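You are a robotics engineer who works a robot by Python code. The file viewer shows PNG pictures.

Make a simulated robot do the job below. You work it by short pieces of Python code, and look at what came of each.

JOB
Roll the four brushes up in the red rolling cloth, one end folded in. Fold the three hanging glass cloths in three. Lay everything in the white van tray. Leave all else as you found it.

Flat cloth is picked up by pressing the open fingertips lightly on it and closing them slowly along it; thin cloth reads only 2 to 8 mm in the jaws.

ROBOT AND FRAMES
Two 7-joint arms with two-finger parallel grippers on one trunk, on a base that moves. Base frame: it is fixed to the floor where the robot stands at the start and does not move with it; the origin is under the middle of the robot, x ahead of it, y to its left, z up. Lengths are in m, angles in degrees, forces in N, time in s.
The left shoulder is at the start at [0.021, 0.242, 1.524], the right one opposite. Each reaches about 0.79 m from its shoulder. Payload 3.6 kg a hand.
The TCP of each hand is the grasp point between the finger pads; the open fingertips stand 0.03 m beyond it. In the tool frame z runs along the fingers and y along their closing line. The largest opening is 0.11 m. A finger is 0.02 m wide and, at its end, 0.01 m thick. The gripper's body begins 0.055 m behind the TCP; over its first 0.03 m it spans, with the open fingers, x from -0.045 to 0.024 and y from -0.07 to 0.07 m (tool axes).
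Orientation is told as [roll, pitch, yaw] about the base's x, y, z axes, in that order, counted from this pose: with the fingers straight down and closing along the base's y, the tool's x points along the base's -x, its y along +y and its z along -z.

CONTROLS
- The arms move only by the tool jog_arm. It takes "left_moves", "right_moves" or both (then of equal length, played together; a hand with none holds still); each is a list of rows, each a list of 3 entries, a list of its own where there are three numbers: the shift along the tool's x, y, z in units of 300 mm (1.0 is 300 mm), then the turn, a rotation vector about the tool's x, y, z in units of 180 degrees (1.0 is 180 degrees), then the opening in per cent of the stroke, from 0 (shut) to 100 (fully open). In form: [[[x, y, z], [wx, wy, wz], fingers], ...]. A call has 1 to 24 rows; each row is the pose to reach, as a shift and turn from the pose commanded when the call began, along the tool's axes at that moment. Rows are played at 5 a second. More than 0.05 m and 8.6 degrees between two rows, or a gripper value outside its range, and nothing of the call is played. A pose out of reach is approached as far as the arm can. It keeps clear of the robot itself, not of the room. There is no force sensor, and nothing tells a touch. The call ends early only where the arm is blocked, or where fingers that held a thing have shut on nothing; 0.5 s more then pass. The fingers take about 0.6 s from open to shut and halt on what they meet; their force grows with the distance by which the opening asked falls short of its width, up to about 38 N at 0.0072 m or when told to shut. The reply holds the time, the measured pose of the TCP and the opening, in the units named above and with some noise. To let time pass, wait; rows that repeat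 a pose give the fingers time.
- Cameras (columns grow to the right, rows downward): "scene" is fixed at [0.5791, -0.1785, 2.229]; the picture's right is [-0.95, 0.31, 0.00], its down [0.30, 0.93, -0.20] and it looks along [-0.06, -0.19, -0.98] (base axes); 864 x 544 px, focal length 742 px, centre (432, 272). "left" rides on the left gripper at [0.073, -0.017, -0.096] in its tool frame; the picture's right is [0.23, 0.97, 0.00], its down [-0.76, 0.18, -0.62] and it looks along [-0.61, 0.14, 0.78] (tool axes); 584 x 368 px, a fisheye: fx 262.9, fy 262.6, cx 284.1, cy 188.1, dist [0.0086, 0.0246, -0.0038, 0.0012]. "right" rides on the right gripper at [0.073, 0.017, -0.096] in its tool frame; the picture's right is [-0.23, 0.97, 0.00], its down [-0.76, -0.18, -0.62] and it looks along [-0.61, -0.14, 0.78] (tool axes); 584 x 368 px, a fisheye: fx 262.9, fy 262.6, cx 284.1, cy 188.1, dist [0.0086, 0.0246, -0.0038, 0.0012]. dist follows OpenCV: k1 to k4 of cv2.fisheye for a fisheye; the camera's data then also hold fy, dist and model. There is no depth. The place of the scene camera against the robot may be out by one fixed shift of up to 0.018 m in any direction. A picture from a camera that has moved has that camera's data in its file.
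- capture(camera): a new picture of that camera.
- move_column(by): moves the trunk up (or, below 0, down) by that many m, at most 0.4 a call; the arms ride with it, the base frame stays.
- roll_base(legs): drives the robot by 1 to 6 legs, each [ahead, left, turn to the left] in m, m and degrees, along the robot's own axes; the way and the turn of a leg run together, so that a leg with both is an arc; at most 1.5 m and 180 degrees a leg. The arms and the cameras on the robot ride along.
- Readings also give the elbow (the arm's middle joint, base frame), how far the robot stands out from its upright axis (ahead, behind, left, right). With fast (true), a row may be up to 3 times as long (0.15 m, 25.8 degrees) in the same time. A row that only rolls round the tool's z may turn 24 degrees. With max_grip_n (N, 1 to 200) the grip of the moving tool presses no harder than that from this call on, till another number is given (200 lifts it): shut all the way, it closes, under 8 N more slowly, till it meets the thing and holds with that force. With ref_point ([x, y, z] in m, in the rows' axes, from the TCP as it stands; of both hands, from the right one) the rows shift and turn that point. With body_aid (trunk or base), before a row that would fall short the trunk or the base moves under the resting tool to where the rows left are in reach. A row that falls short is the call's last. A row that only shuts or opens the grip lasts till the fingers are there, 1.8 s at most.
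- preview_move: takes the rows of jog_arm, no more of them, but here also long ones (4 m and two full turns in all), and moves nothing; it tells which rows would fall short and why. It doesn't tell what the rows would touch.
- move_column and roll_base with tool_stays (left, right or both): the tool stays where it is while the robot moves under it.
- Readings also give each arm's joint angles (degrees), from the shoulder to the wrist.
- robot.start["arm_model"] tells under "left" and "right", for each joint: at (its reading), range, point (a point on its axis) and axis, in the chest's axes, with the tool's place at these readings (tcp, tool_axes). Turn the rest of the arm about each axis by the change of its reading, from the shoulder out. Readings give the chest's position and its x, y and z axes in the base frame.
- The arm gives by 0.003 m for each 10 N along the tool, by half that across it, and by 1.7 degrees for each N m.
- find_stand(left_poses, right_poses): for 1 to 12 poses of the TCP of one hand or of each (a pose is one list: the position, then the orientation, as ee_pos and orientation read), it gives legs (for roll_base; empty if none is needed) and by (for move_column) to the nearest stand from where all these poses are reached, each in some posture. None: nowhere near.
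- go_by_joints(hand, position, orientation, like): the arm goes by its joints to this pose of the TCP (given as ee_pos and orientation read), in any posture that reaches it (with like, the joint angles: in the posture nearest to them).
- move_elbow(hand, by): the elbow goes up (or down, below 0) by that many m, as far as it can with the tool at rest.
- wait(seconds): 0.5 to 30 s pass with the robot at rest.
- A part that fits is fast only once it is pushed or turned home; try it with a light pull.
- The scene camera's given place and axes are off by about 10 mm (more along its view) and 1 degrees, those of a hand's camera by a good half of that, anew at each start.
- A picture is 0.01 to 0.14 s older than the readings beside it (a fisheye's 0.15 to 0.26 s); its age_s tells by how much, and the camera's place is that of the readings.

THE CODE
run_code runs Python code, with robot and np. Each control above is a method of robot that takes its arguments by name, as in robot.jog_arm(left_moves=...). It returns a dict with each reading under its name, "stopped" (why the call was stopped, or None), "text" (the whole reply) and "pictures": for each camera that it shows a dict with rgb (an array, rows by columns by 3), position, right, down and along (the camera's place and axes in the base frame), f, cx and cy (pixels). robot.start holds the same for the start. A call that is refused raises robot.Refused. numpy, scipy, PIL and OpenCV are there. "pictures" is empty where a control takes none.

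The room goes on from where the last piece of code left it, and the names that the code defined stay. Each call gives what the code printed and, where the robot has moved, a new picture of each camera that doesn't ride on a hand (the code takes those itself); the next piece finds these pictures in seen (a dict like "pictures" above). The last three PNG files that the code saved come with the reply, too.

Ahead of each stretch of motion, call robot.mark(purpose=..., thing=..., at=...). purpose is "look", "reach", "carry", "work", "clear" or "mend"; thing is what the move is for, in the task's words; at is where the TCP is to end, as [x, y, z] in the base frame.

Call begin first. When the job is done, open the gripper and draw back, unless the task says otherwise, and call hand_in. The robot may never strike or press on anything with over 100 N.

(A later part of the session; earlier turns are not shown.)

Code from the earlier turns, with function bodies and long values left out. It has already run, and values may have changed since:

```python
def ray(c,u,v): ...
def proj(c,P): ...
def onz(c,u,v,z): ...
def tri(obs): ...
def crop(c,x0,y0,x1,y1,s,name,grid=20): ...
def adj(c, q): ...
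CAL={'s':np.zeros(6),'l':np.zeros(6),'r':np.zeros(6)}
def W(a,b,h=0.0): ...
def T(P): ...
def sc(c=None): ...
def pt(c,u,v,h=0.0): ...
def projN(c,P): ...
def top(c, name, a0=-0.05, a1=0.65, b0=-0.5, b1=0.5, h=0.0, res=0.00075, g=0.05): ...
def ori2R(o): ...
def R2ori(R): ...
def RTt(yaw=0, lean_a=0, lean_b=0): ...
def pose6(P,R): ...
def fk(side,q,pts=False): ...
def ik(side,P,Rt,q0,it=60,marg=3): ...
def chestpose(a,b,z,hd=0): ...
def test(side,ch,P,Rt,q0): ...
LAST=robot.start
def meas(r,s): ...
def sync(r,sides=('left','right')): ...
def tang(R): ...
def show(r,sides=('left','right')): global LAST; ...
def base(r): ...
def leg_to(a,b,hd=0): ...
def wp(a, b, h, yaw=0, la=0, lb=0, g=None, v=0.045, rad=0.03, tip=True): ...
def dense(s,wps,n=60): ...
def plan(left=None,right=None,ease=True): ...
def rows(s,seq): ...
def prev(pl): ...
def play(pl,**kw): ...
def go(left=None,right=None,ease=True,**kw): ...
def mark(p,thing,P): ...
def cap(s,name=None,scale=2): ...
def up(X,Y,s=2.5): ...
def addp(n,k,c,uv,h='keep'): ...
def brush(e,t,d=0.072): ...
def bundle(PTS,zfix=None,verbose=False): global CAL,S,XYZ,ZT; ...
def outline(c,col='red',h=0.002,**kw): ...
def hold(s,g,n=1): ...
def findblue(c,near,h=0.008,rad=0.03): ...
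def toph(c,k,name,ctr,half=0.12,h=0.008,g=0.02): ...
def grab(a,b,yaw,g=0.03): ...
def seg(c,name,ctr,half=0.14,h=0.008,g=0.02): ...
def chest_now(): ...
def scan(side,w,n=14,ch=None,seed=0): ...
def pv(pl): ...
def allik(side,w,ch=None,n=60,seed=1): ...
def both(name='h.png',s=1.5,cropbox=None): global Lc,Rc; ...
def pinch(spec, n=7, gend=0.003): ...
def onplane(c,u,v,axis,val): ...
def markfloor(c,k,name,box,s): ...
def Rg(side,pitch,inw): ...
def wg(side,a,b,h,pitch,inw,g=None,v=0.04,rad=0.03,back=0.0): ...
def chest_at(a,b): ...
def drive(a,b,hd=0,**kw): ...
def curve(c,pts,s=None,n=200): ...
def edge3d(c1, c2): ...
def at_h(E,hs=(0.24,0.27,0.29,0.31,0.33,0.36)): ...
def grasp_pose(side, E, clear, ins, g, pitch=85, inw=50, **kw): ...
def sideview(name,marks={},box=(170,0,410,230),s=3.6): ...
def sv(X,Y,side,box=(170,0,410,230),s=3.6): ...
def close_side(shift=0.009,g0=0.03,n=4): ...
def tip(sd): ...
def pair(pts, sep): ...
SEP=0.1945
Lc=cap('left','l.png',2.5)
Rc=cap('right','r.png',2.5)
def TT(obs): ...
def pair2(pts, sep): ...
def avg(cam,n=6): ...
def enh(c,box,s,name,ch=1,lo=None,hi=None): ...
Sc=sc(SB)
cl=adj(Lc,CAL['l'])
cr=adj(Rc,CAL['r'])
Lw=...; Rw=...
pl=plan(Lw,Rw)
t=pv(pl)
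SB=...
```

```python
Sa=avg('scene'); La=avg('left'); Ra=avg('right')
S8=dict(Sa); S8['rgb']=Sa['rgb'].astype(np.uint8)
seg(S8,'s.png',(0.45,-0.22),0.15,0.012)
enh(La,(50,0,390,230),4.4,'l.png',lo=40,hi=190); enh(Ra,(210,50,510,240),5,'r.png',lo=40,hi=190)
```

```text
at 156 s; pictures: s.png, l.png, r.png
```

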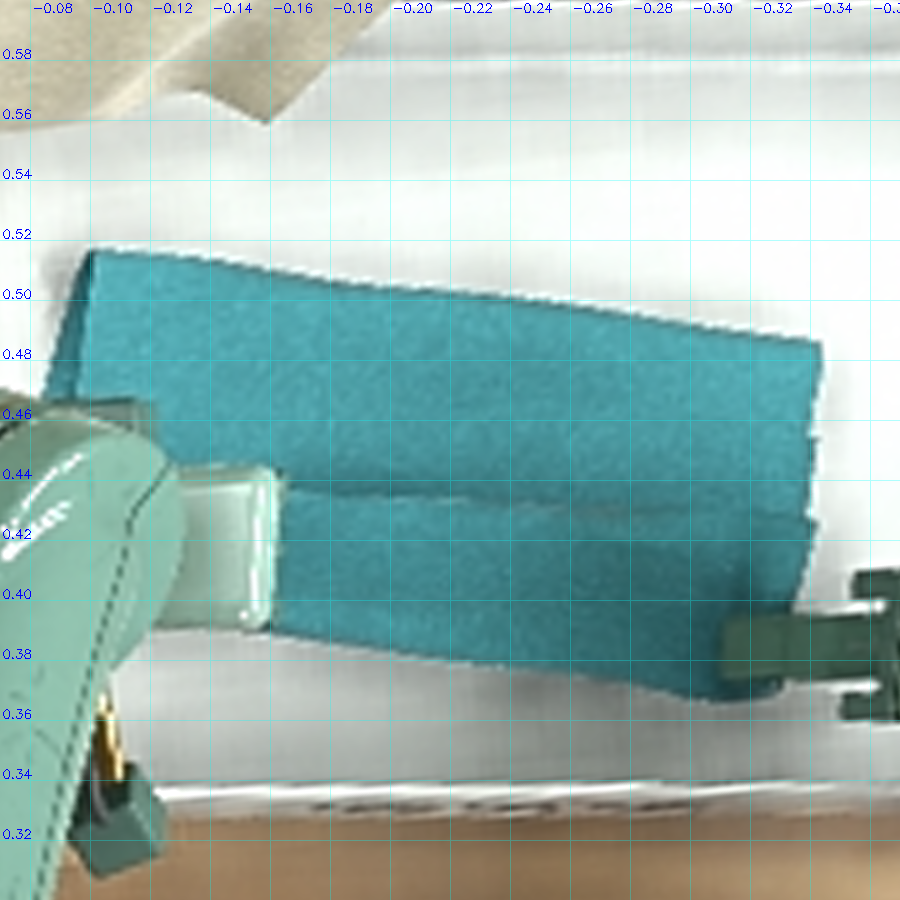

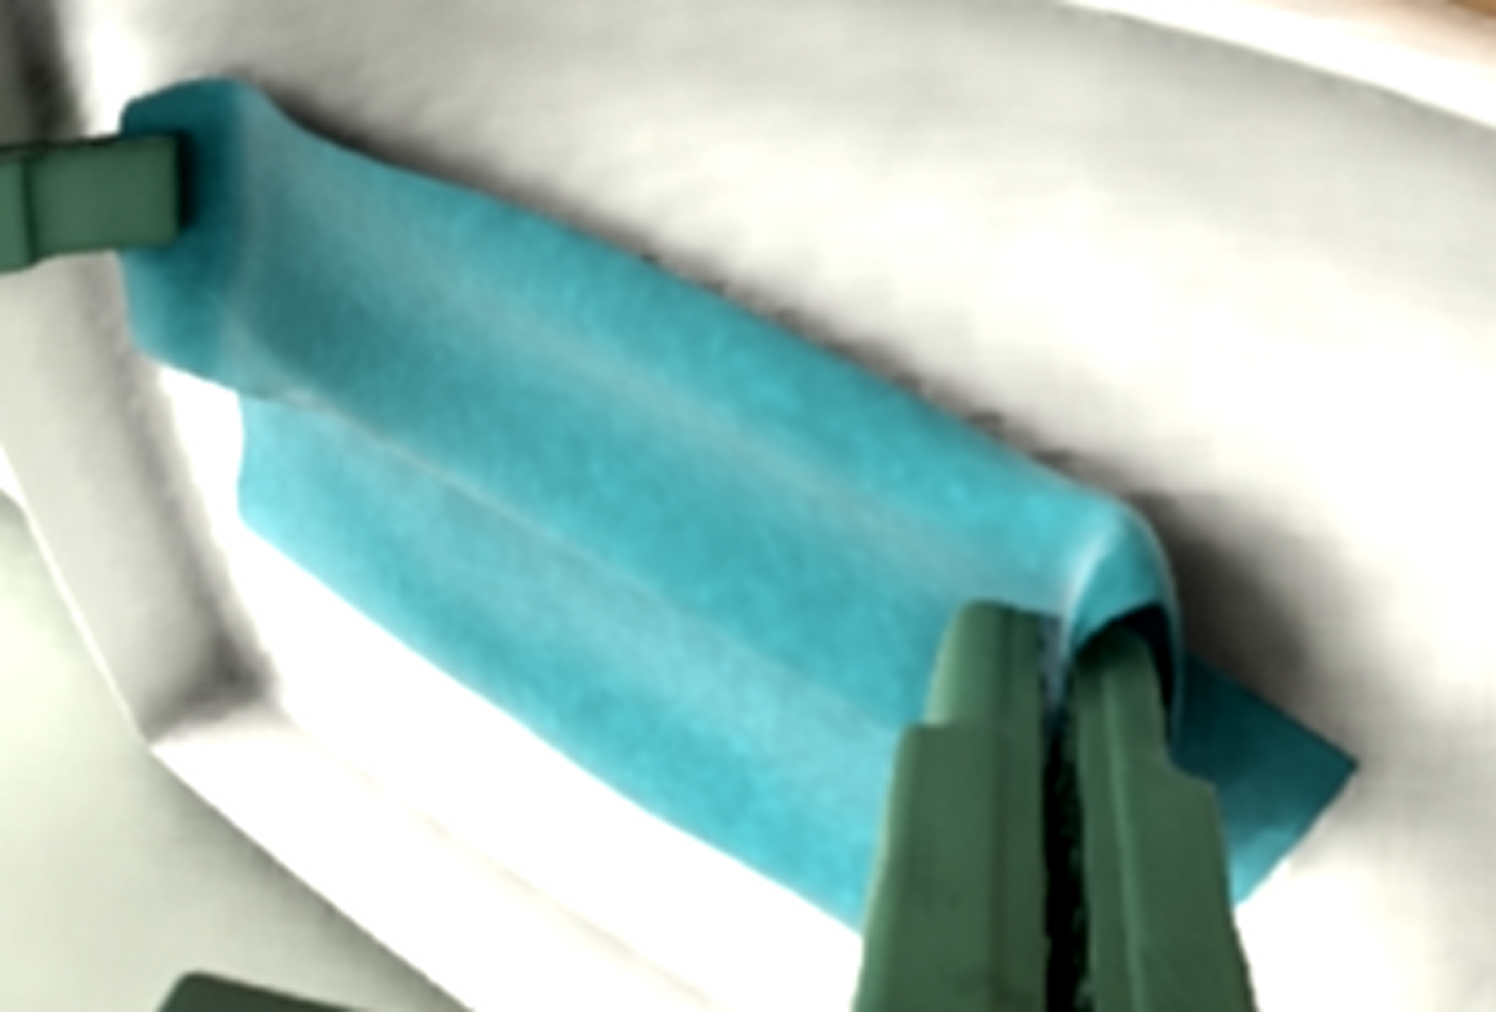

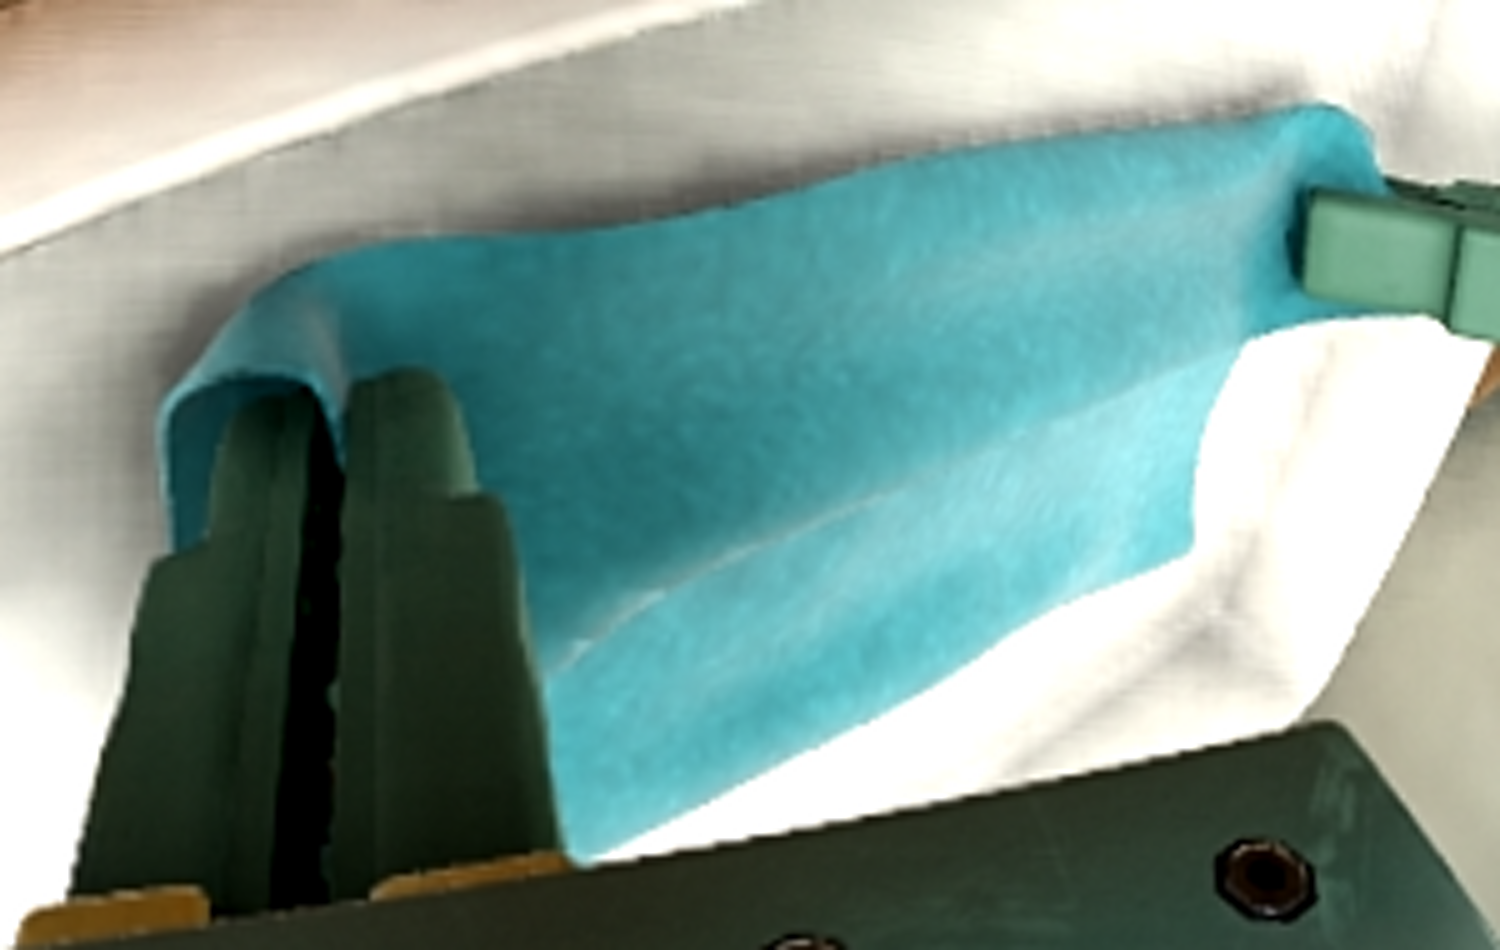

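```python
Sc=sc(SB); cl=adj(Lc,CAL['l']); cr=adj(Rc,CAL['r'])
def Lp(X,Y): return (50+(X+.5)/4.4-.5,(Y+.5)/4.4-.5)
def Rp(X,Y): return (210+(X+.5)/5-.5,50+(Y+.5)/5-.5)
print('s3 left corner',np.round(pt(cl,*Lp(1358,767),0.004),4),'end edge',np.round(pt(cl,*Lp(1190,650),0.004),4),'side',np.round(pt(cl,*Lp(1238,905),0.004),4))
print('ridge right',TT([(Sc,284.7,95),(cl,*Lp(135,348))]))
print('far right',TT([(Sc,255,93),(cl,*Lp(240,518))]))
print('far left',TT([(Sc,226,208),(cr,*Rp(1195,550))]))
for p in [(1440,322),(1340,318),(1250,340),(1215,400),(1195,470),(1195,550)]:
    print(p,np.round(onplane(cr,*Rp(*p),1,-0.10),4))
for p in [(122,110),(120,255),(135,348),(240,392),(243,450),(240,518)]:
    print(p,np.round(onplane(cl,*Lp(*p),1,-0.33),4))
```

```text
s3 left corner [ 0.4165 -0.0778  0.004 ] end edge [ 0.4105 -0.1042  0.004 ] side [ 0.4524 -0.0849  0.004 ]
ridge right (array([ 0.4196, -0.3347,  0.0293]), [0.0026, 0.0026])
far right (array([ 0.4819, -0.3448,  0.0126]), [0.0043, 0.0043])
far left (array([ 0.5102, -0.0969,  0.0224]), [0.003, 0.003])
(1440, 322) [ 0.4177 -0.1     0.0565]
(1340, 318) [ 0.4292 -0.1     0.0363]
(1250, 340) [ 0.4458 -0.1     0.0182]
(1215, 400) [ 0.4645 -0.1     0.0146]
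(1195, 470) [ 0.4844 -0.1     0.0156]
(1195, 550) [ 0.5041 -0.1     0.0232]
(122, 110) [ 0.3654 -0.33    0.0201]
(120, 255) [ 0.3941 -0.33    0.0284]
(135, 348) [ 0.4149 -0.33    0.0312]
(240, 392) [ 0.4376 -0.33    0.0096]
(243, 450) [ 0.4517 -0.33    0.0132]
(240, 518) [ 0.4678 -0.33    0.0196]
at 156 s; pictures: none, as the robot has not moved
```

```python
Lw,Rw=pair2([(0.452,0.090,0.430,0.090,-0.222,30,30,0.02,0.03),(0.516,0.128,0.503,0.127,-0.234,46,32,0.018,0.015),(0.539,0.100,0.527,0.100,-0.236,48,32,0.012,0.02)],SEP)
pl=plan(Lw,Rw); t=pv(pl); print(len(pl['left']),t)
if t.startswith('every'):
    mark('mend','teal glass cloth: lay its far fold further out',Lw[-1]['P'])
    r=play(pl)
    SB=cap('scene'); crop(SB,180,0,380,260,4,'s.png')
    both('h.png',1.6)
```

```text
12 left hand would fall short: row 11, 12 (row 11: the arm is stretched; short by 0.009 m and 0.0 degrees; the last pose is in reach with the trunk moved by -0.1 m; with body_aid the robot looks for a place from which the rows are in reach)
right hand would fall short: row 12 (row 12: the arm is stretched; short by 0.008 m and 0.0 degrees; the last pose is in reach with the trunk moved by -0.1 m; with body_aid the robot looks for a place from which the rows are in reach)
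at 156 s; pictures: scene
```

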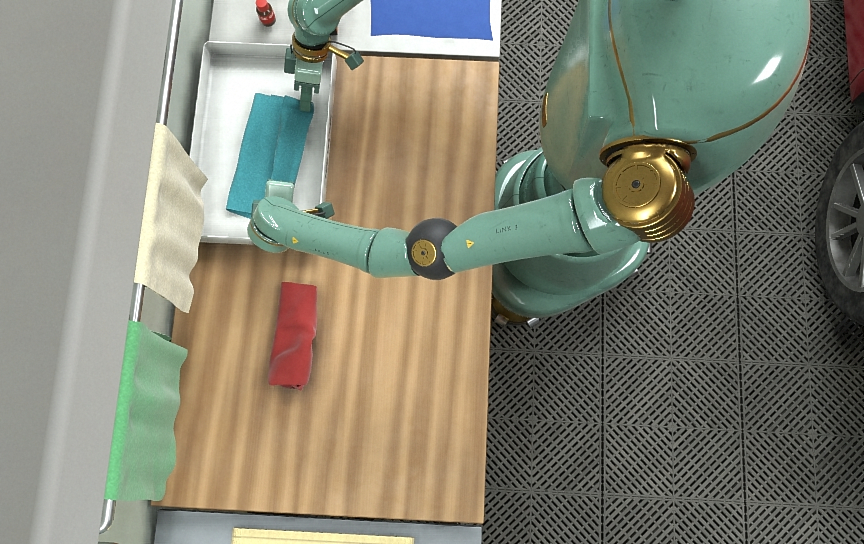

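```python
for pit,inw in [(54,32),(58,32),(58,28),(62,28)]:
    Lw,Rw=pair2([(0.452,0.090,0.430,0.090,-0.222,32,30,0.02,0.03),(0.516,0.128,0.503,0.127,-0.234,pit-5,inw,0.018,0.015),(0.538,0.100,0.526,0.100,-0.236,pit,inw,0.012,0.01),(0.532,0.072,0.518,0.072,-0.235,pit,inw,0.012,0.02),(0.48,0.055,0.458,0.055,-0.224,36,28,0.016,0.03),(0.434,0.018,0.408,0.018,-0.215,18,26,0.014,0.02)],SEP)
    pl=plan(Lw,Rw); print(pit,inw,len(pl['left']),pv(pl))
print(LAST['text'][-900:])
```

```text
54 32 22 left hand would fall short: row 12, 13, 14 (row 12: the arm is stretched; short by 0.011 m and 1.0 degrees; another posture of the arm reaches the last pose; with body_aid the robot looks for a place from which the rows are in reach)
right hand would fall short: row 13 (row 13: the arm is stretched; short by 0.01 m and 0.0 degrees; another posture of the arm reaches the last pose; with body_aid the robot looks for a place from which the rows are in reach)
58 32 21 left hand would fall short: row 11, 12, 13 (row 11: the arm is stretched; short by 0.004 m and 1.0 degrees; another posture of the arm reaches the last pose; with body_aid the robot looks for a place from which the rows are in reach)
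58 28 21 every row is in reach
62 28 21 every row is in reach
time: 155.9
left_ee_pos: [0.7115, -0.6686, 0.868]
left_orientation: [-26.1, -12.0, -21.6]
left_width: 0.0021
left_joint angles: [63.9, 14.2, -67.7, 32.1, 106.7, -65.9, 20.1]
left_elbow: [0.4801, -0.431, 1.1352]
right_ee_pos: [0.6079, -0.8621, 0.8685]
right_orientation: [26.1, -12.2, -21.3]
right_width: 0.0018
right_joint angles: [62.2, 10.2, -71.6, 43.4, 96.4, -61.8, 36.3]
right_elbow: [0.2691, -0.951, 1.124]
left joints allow a turn about the tool's z of: [190.0, -150.0]
right joints allow a turn about the tool's z of: [140.0, -200.0]
trunk travel left (down, up): [-0.397, 0.366]
robot x, y, heading: [0.074, -0.5825, -21.9]
stands out: [0.66, 0.29, 0.36, 0.35]
chest position: [0.1014, -0.5933, 1.2834]
chest axes: [[0.9256, -0.3708, -0.0753], [0.3719, 0.9283, -0.0001], [0.07, -0.0279, 0.9972]]
at 156 s; pictures: scene
```

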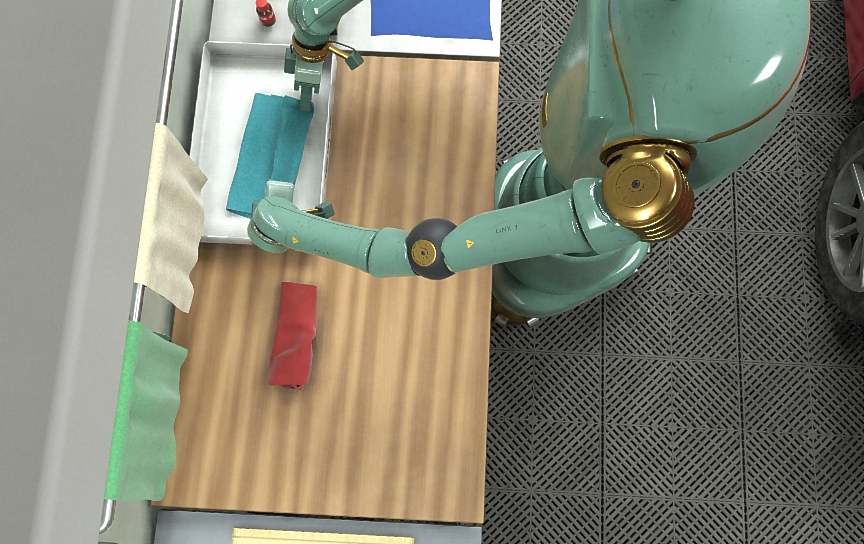

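```python
Lw,Rw=pair2([(0.452,0.090,0.430,0.090,-0.222,32,28,0.02,0.03),(0.516,0.126,0.503,0.125,-0.234,52,28,0.018,0.015),(0.537,0.098,0.525,0.098,-0.236,58,28,0.012,0.01),(0.531,0.075,0.518,0.075,-0.235,58,28,0.012,0.02)],SEP)
pl=plan(Lw,Rw); t=pv(pl); print(len(pl['left']),t)
if t.startswith('every'):
    mark('mend','teal glass cloth: lay its far fold further out',Lw[-1]['P'])
    r=play(pl)
    SB=cap('scene'); crop(SB,180,0,380,260,4,'s.png')
    both('h.png',1.6)
```

```text
14 every row is in reach
left T [ 0.507  -0.1254  0.0906] ang [-36.7  48.3 -44.6] w 0.0021 | meas-cmd mm [-1.5 -1.6  1.6] deg [ 0.4  0.2 -0. ] q [60, -4, 22, 15, 57, -36, -58]
right T [ 0.4959 -0.3464  0.0912] ang [36.5 48.5 45.1] w 0.0018 | meas-cmd mm [ 0.4 -0.3  0.2] deg [ 0.3  0.2 -0.2] q [59, 2, -50, 24, 103, -19, -40]
at 161 s; pictures: scene, s.png, h.png
```

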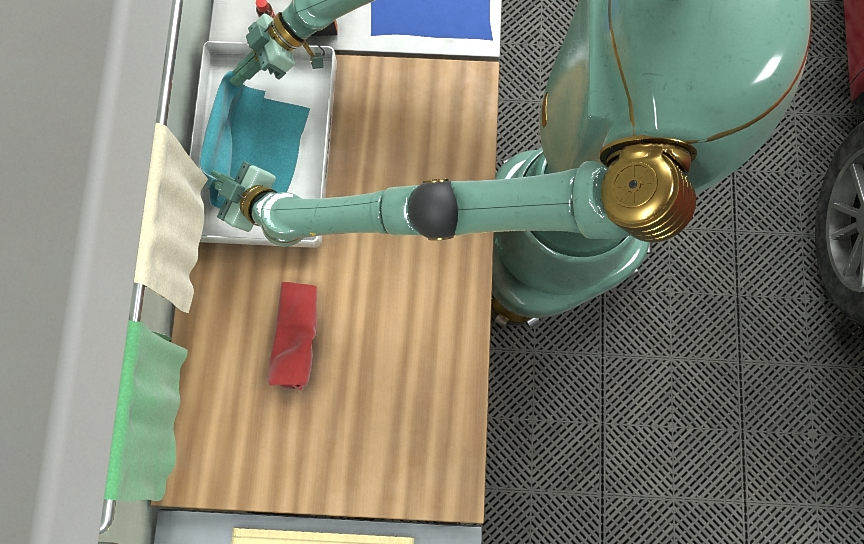

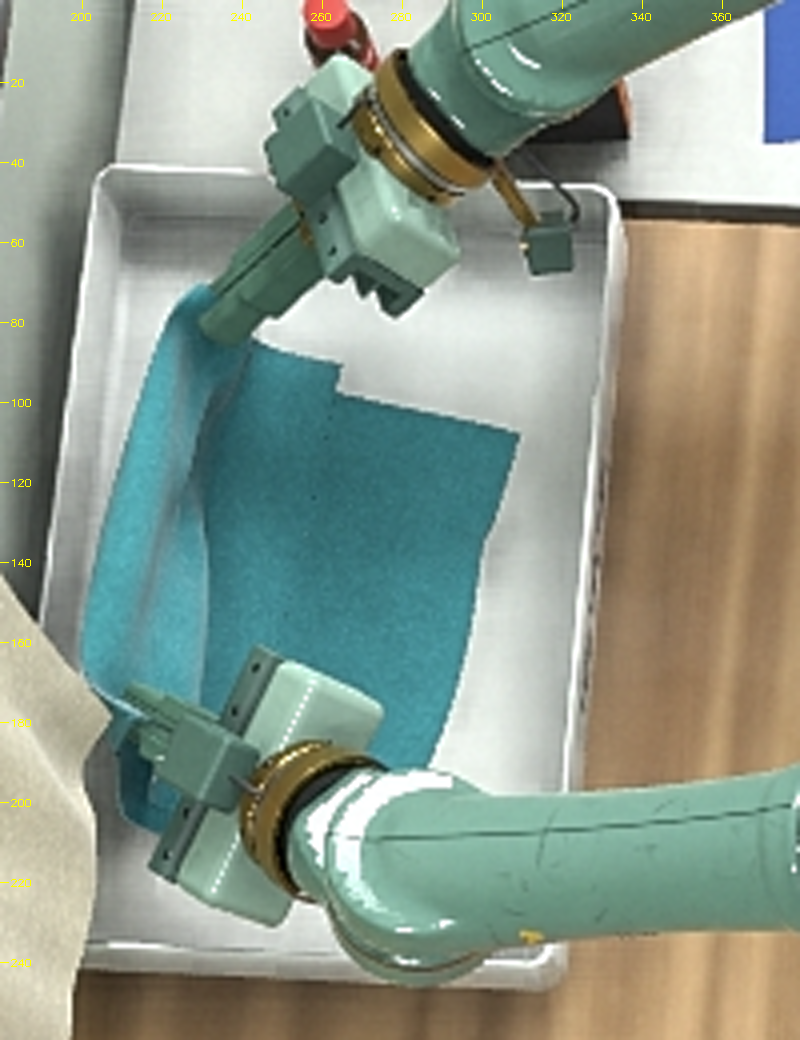

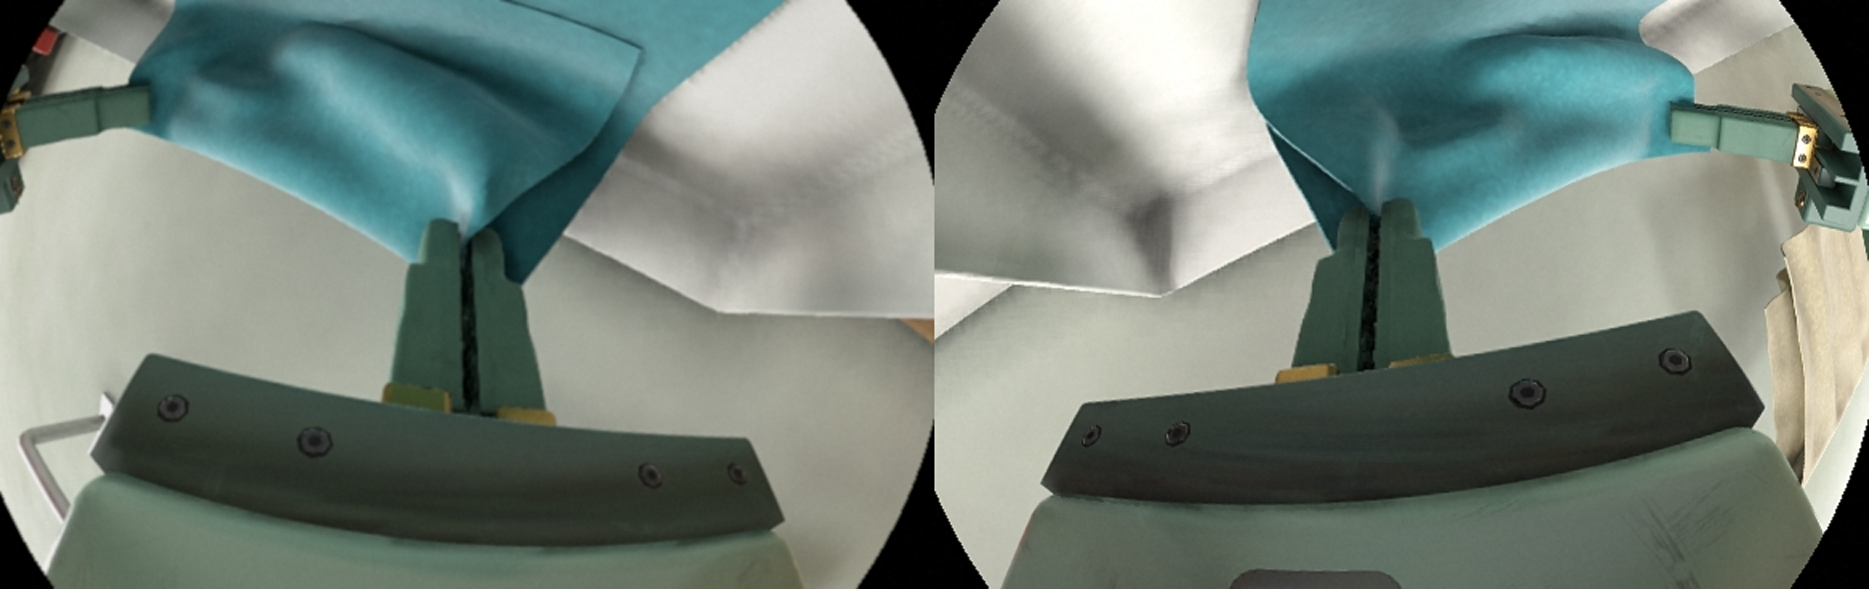

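```python
Lw,Rw=pair2([(0.515,0.132,0.500,0.131,-0.232,48,30,0.016,0.02)],SEP)
pl=plan(Lw,Rw); t=pv(pl); print(len(pl['left']),t)
if t.startswith('every'):
    mark('mend','teal glass cloth: free its short flap',Lw[-1]['P'])
    r=play(pl)
    SB=cap('scene'); crop(SB,180,0,380,260,4,'s.png')
    both('h.png',1.6)
```

```text
5 every row is in reach
left T [ 0.496  -0.1204  0.15  ] ang [-29.2  40.1 -40.7] w 0.0021 | meas-cmd mm [ 0.3 -0.4  0.6] deg [ 0.2 -0.1 -0.1] q [54, -7, 18, 45, 43, -65, -16]
right T [ 0.4811 -0.3446  0.1498] ang [29.3 40.3 41. ] w 0.0018 | meas-cmd mm [ 0.4 -0.7 -0.6] deg [ 0.1 -0.3 -0. ] q [68, 16, -76, 49, 86, -28, 16]
at 163 s; pictures: scene, s.png, h.png
```

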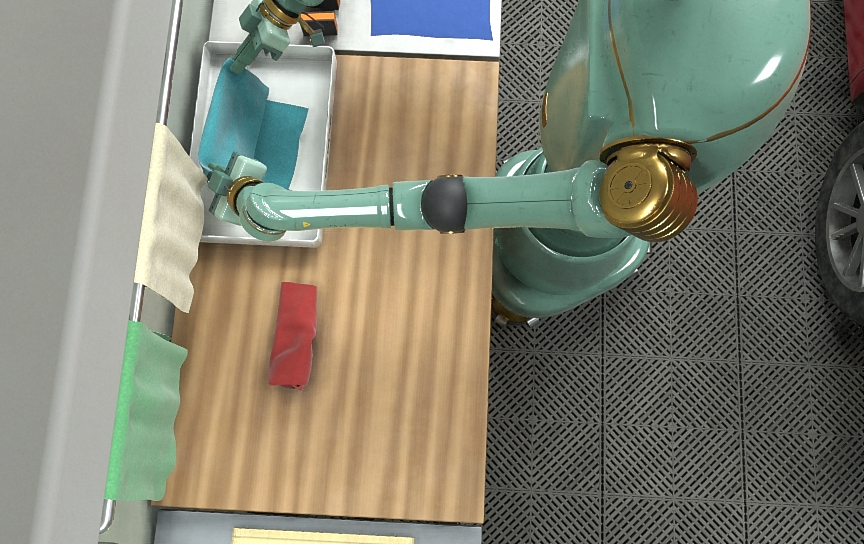

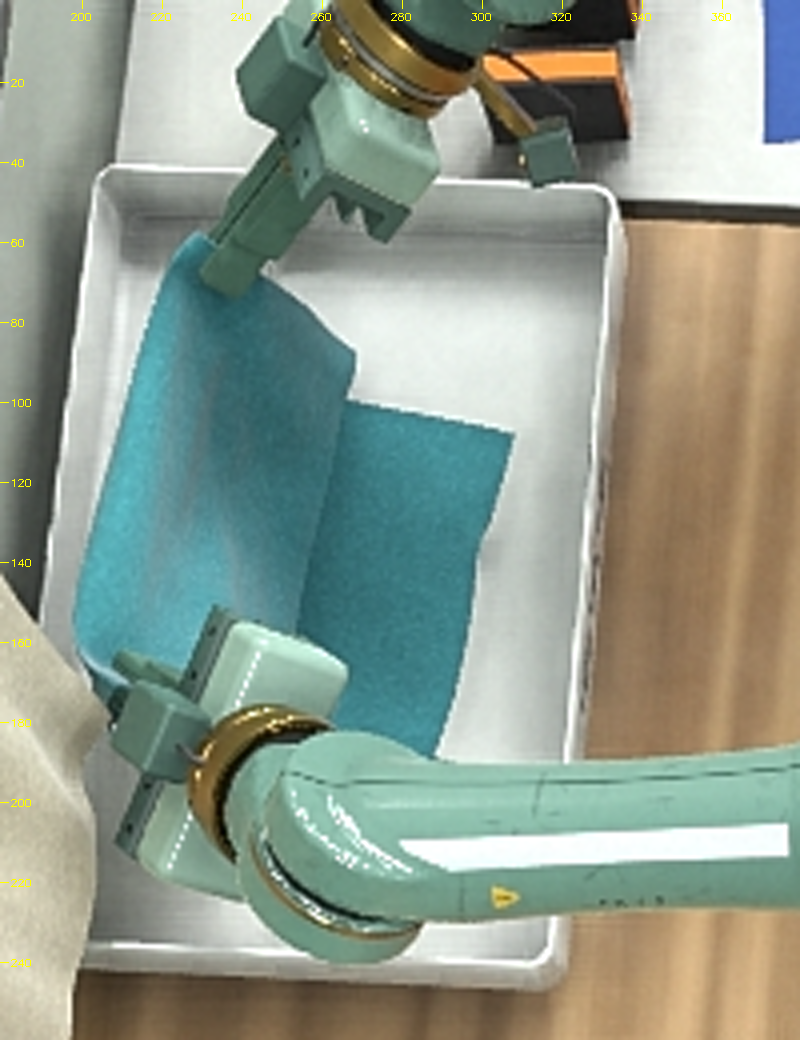

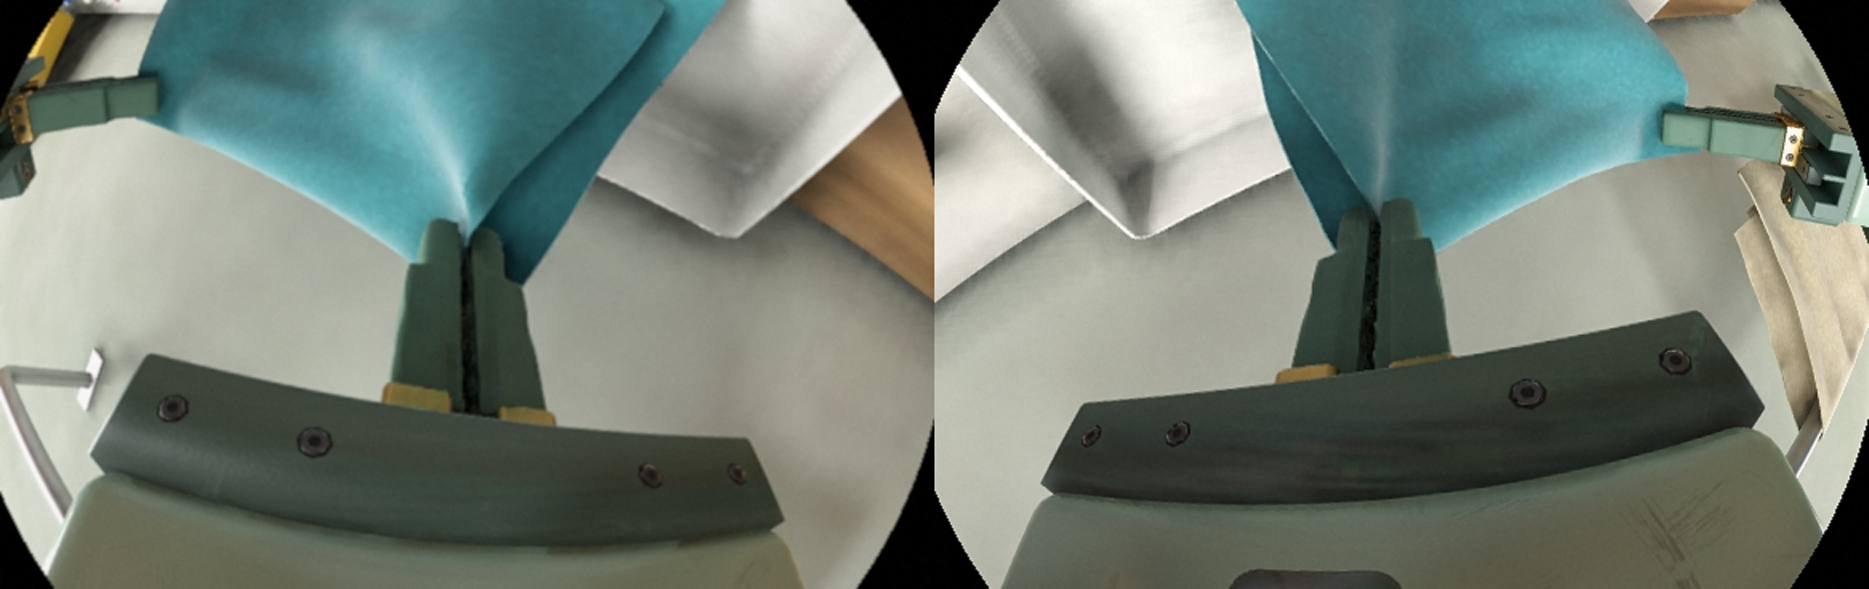

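```python
Sa=avg('scene'); La=avg('left'); Ra=avg('right')
enh(Sa,(195,50,325,200),7,'s.png',lo=60,hi=190); enh(La,(250,0,480,180),6,'l.png',lo=40,hi=170); enh(Ra,(160,0,390,180),6,'r.png',lo=40,hi=170)
Sc=sc(SB); cl=adj(Lc,CAL['l']); cr=adj(Rc,CAL['r'])
for h in (0.005,0.015,0.025,0.035):
    P=pt(Sc,268,88,h); print('s1R',np.round(P,4),round(np.linalg.norm(P-tip('right')),3),np.round(proj(cr,W(*P)),1),np.round(proj(cl,W(*P)),1))
    P=pt(cl,*up(665,10,1.6),h); print('   s1L',np.round(P,4),round(np.linalg.norm(P-tip('left')),3),np.round(proj(Sc,W(*P)),1))
    print('   mid',np.round(pt(Sc,254,155,h),4))
for p in [(308,108),(266,99.5),(299,140),(296,163),(288,187)]: print(p,np.round(pt(Sc,*p,0.004),4))
```

```text
s1R [ 0.4628 -0.3583  0.005 ] 0.136 [147. -33.] [143.9 -61.8]
   s1L [ 0.5027 -0.107   0.005 ] 0.131 [234.2 206.8]
   mid [ 0.4756 -0.215   0.005 ]
s1R [ 0.4602 -0.3536  0.015 ] 0.127 [158.1 -31.5] [138.2 -58. ]
   s1L [ 0.4945 -0.1059  0.015 ] 0.122 [237.  206.1]
   mid [ 0.4729 -0.2113  0.015 ]
s1R [ 0.4575 -0.3489  0.025 ] 0.118 [170.2 -29.6] [132.2 -54. ]
   s1L [ 0.4863 -0.1047  0.025 ] 0.115 [239.9 205.4]
   mid [ 0.4702 -0.2076  0.025 ]
s1R [ 0.4549 -0.3441  0.035 ] 0.109 [183.5 -27.3] [125.9 -49.6]
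   s1L [ 0.4781 -0.1035  0.035 ] 0.108 [242.8 204.6]
   mid [ 0.4675 -0.2039  0.035 ]
(308, 108) [ 0.3789 -0.3204  0.004 ]
(266, 99.5) [ 0.4645 -0.3338  0.004 ]
(299, 140) [ 0.3905 -0.2517  0.004 ]
(296, 163) [ 0.3918 -0.2035  0.004 ]
(288, 187) [ 0.4027 -0.1534  0.004 ]
at 163 s; pictures: s.png, l.png, r.png
```

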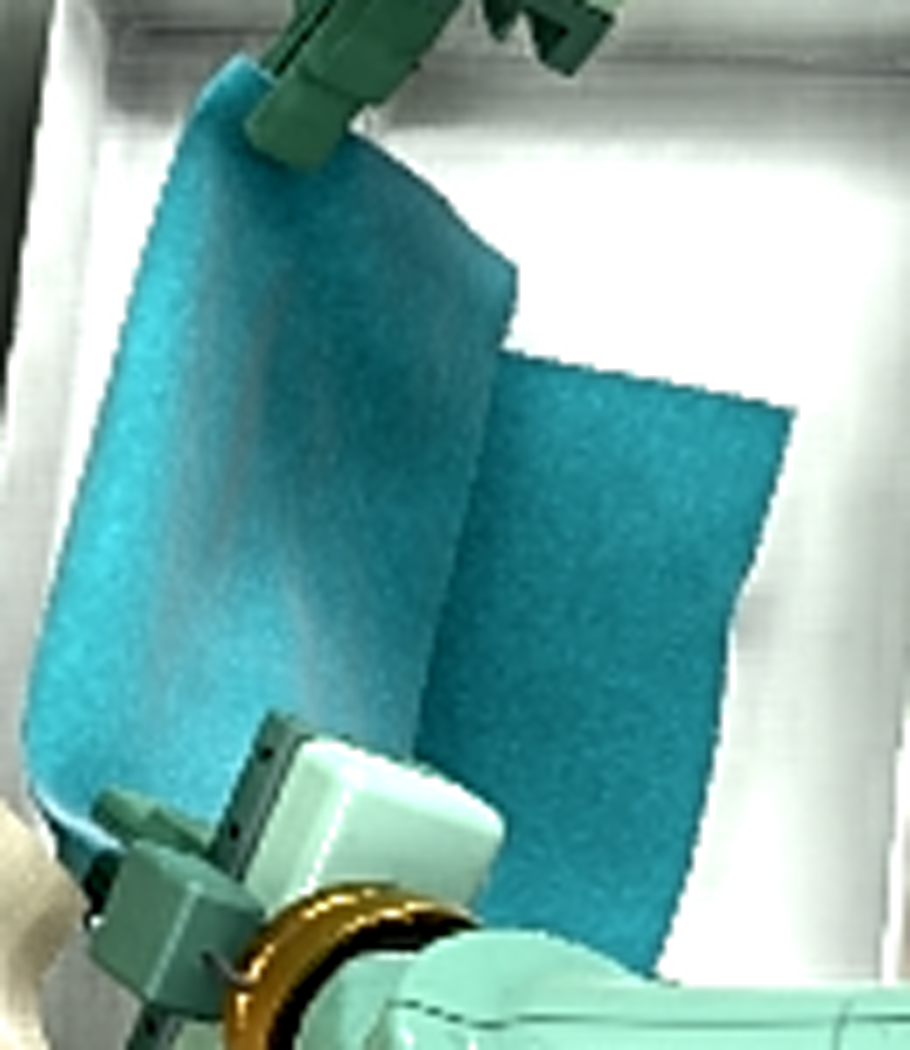

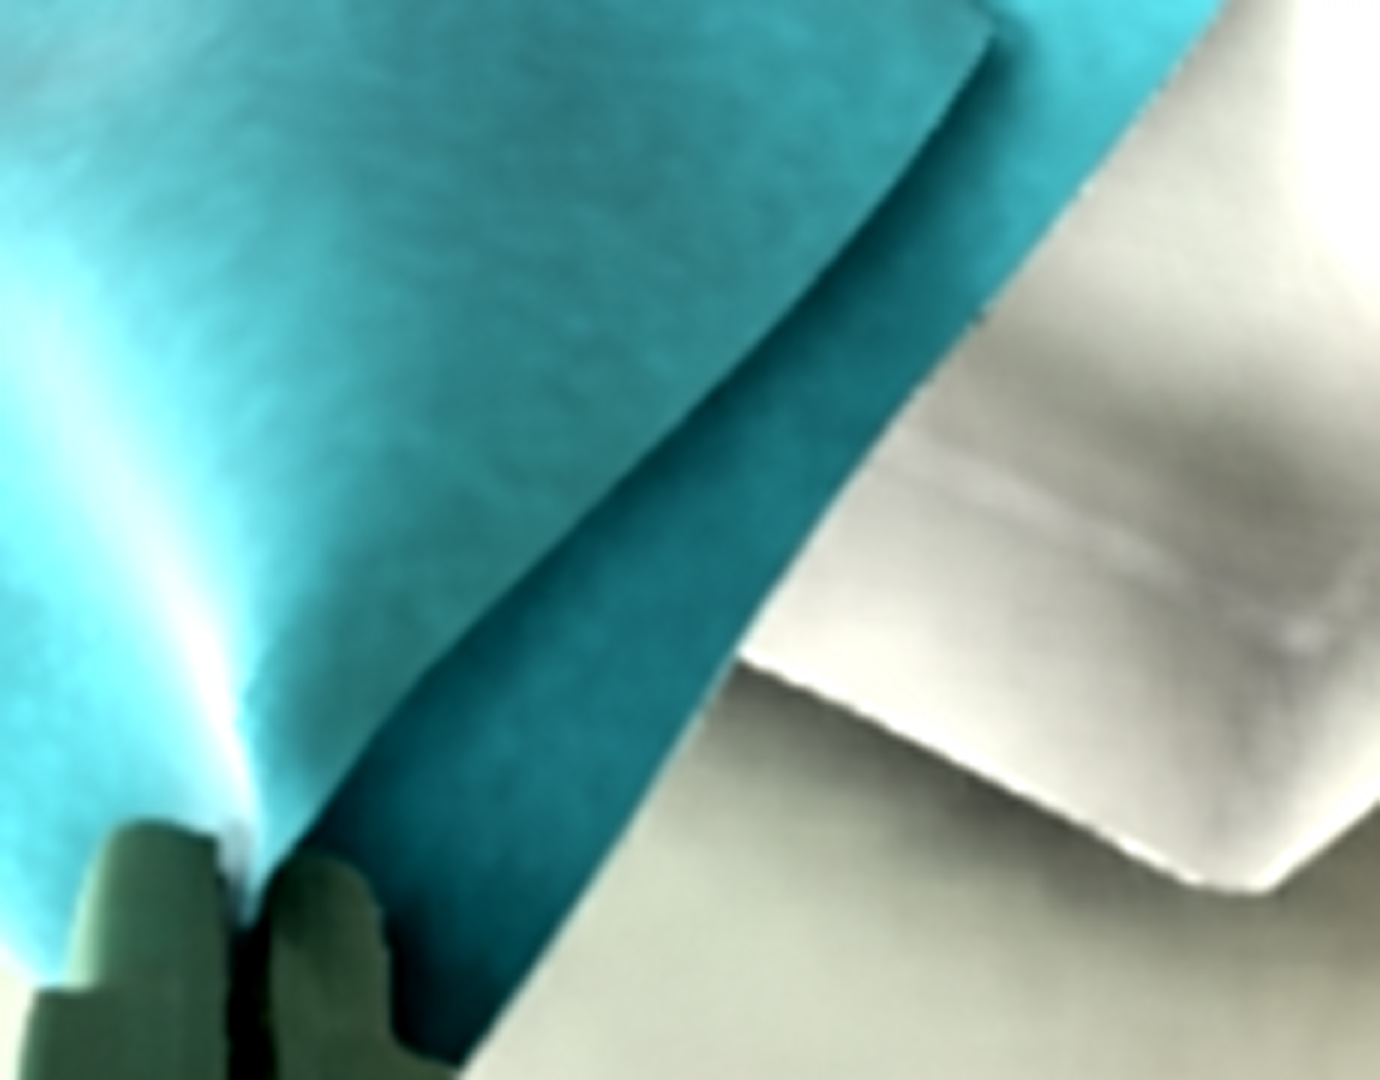

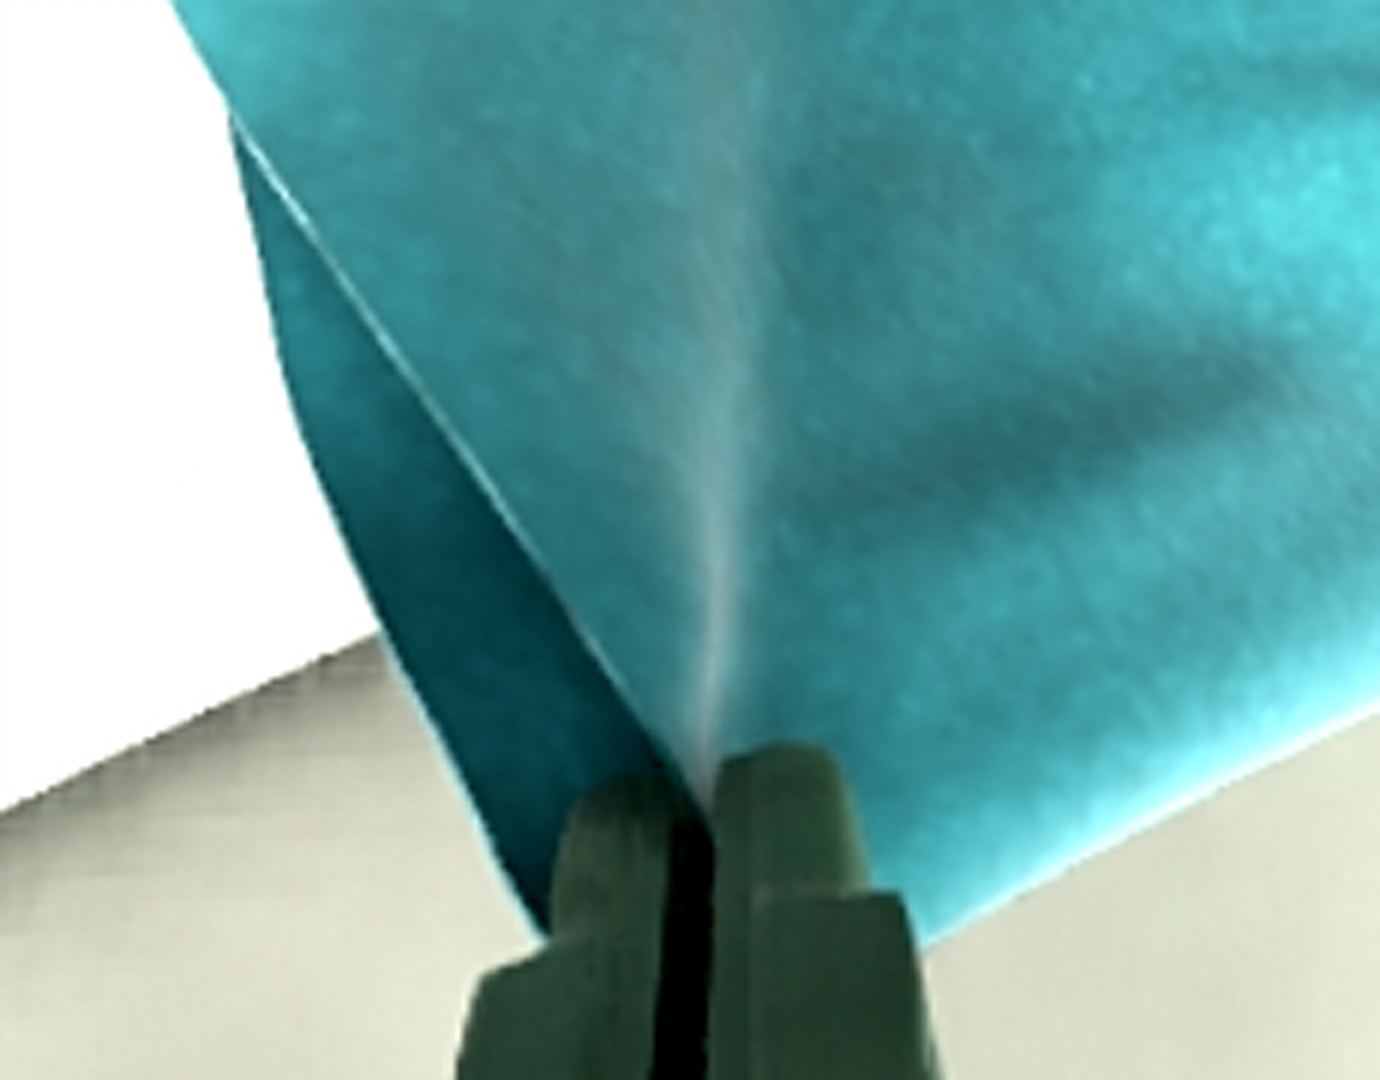

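```python
Lw,Rw=pair2([(0.510,0.149,0.495,0.148,-0.230,48,30,0.012,0.02)],SEP)
pl=plan(Lw,Rw); t=pv(pl); print(len(pl['left']),t)
if t.startswith('every'):
    mark('mend','teal glass cloth: free its short flap',Lw[-1]['P'])
    r=play(pl)
    SB=cap('scene'); crop(SB,180,0,380,260,4,'s.png')
    both('h.png',1.6)
```

```text
2 every row is in reach
left T [ 0.4906 -0.1186  0.1669] ang [-29.   40.1 -40.6] w 0.0021 | meas-cmd mm [-0.1 -0.5  0.5] deg [ 0.2 -0.   0. ] q [52, -8, 18, 51, 43, -70, -12]
right T [ 0.4756 -0.3425  0.1666] ang [29.3 40.3 41. ] w 0.0018 | meas-cmd mm [-0.  -0.5 -0.8] deg [ 0.1 -0.3 -0. ] q [69, 19, -77, 55, 81, -29, 25]
at 164 s; pictures: scene, s.png, h.png
```

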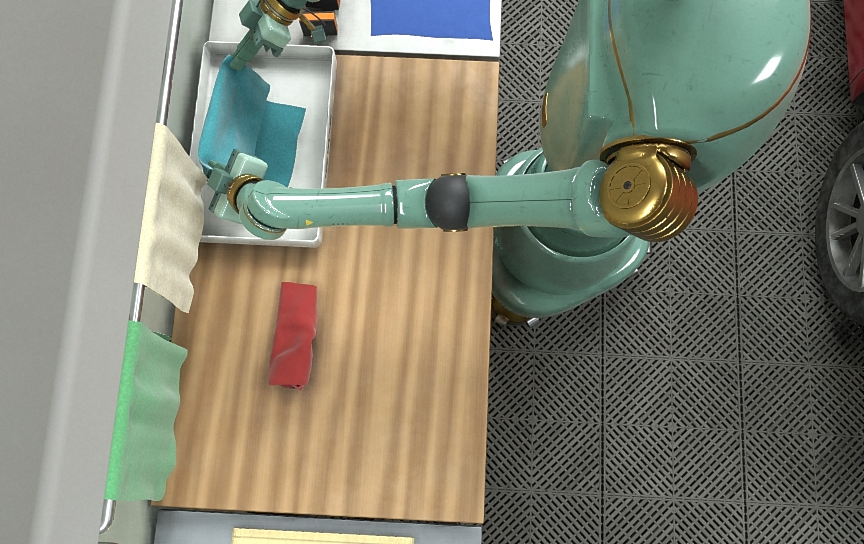

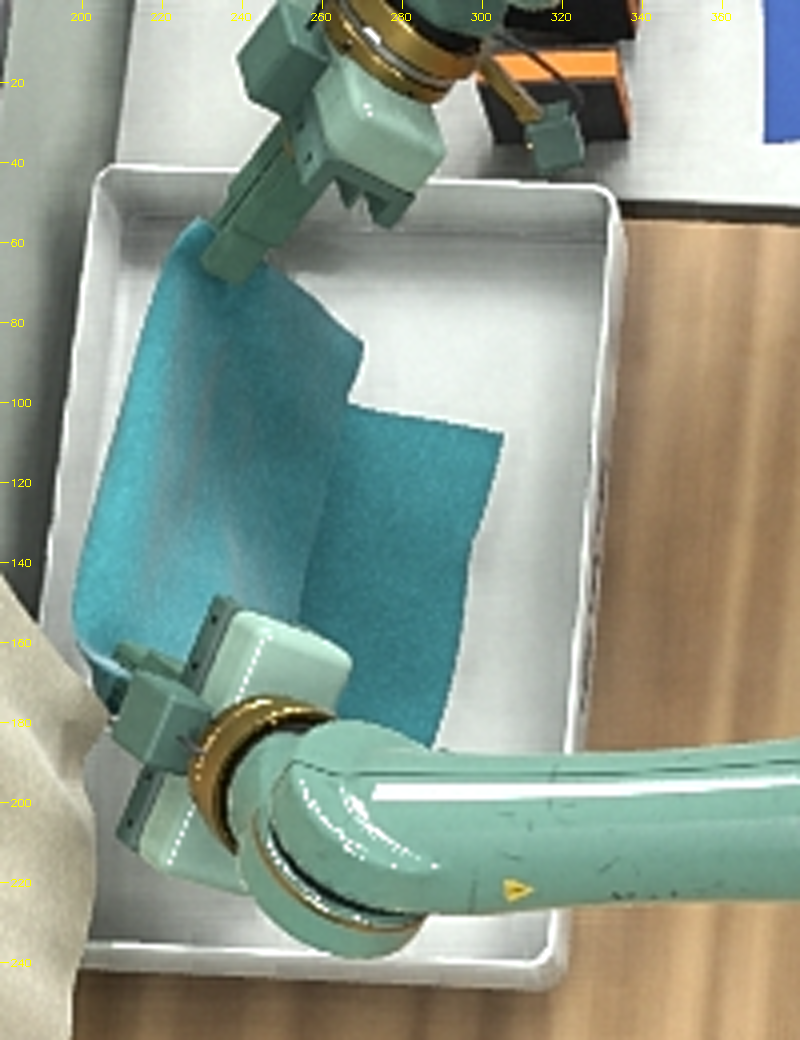

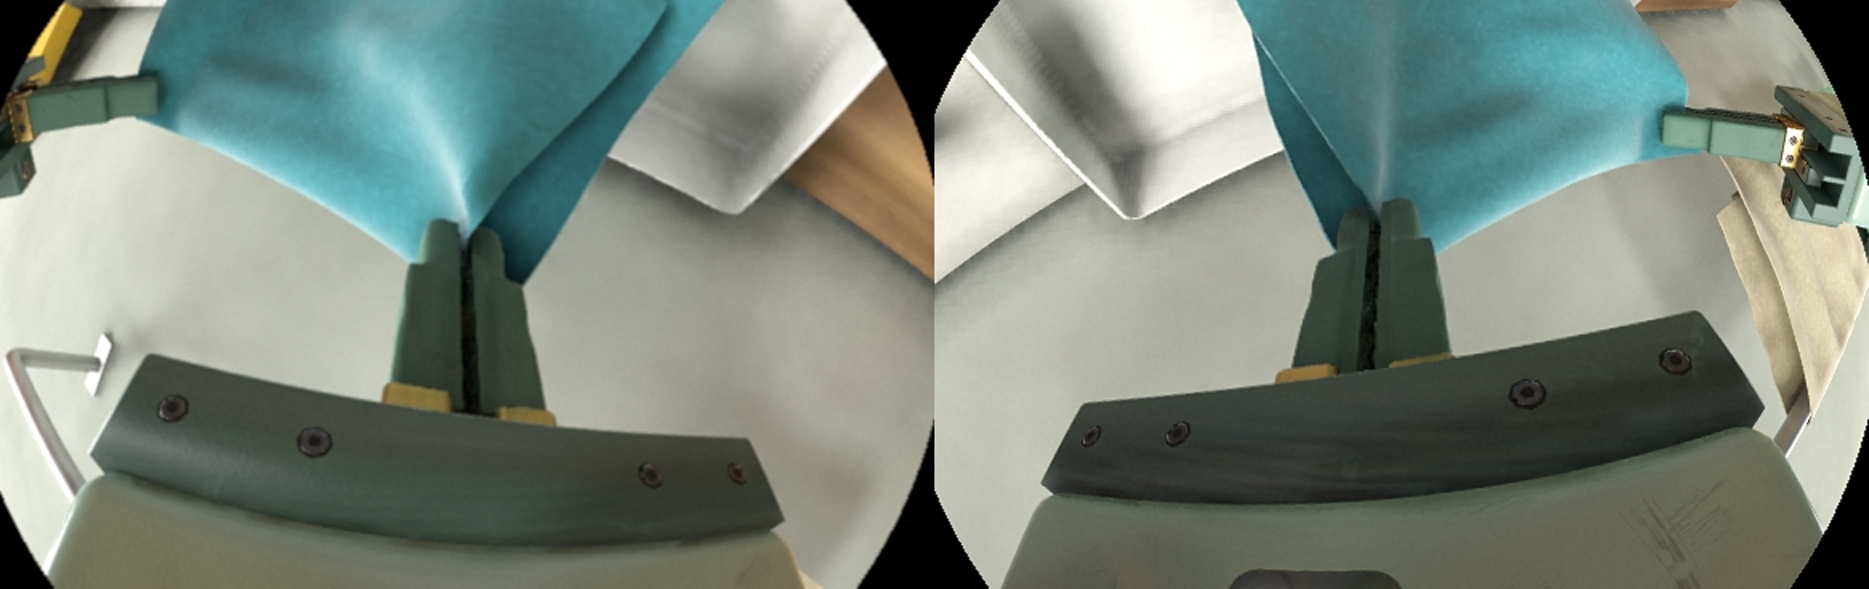

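```python
PA=[(0.524,0.128,0.509,0.127,-0.232,60,30,0.012,0.008),(0.516,0.114,0.500,0.113,-0.231,58,30,0.012,0.01),(0.470,0.108,0.450,0.107,-0.224,48,30,0.016,0.01)]
PB=[(0.497,0.052,0.478,0.052,-0.228,38,28,0.014,0.01)]
PC=[(0.428,0.018,0.402,0.018,-0.213,18,26,0.014,0.02)]
Lw,Rw=pair2(PA+PB+PC,SEP); pl=plan(Lw,Rw); print(len(pl['left']),pv(pl))
import json
print(robot.start['arm_model']['left'] if isinstance(robot.start['arm_model']['left'],(list,)) else [ (k,) for k in robot.start['arm_model']['left']])
am=robot.start['arm_model']['left']
try: print([j['range'] for j in am['joints']])
except Exception as e: print(e)
```

```text
17 every row is in reach
[('at',), ('range',), ('point',), ('axis',), ('slides',), ('tcp',), ('tool_axes',)]
'joints'
at 164 s; pictures: scene
```

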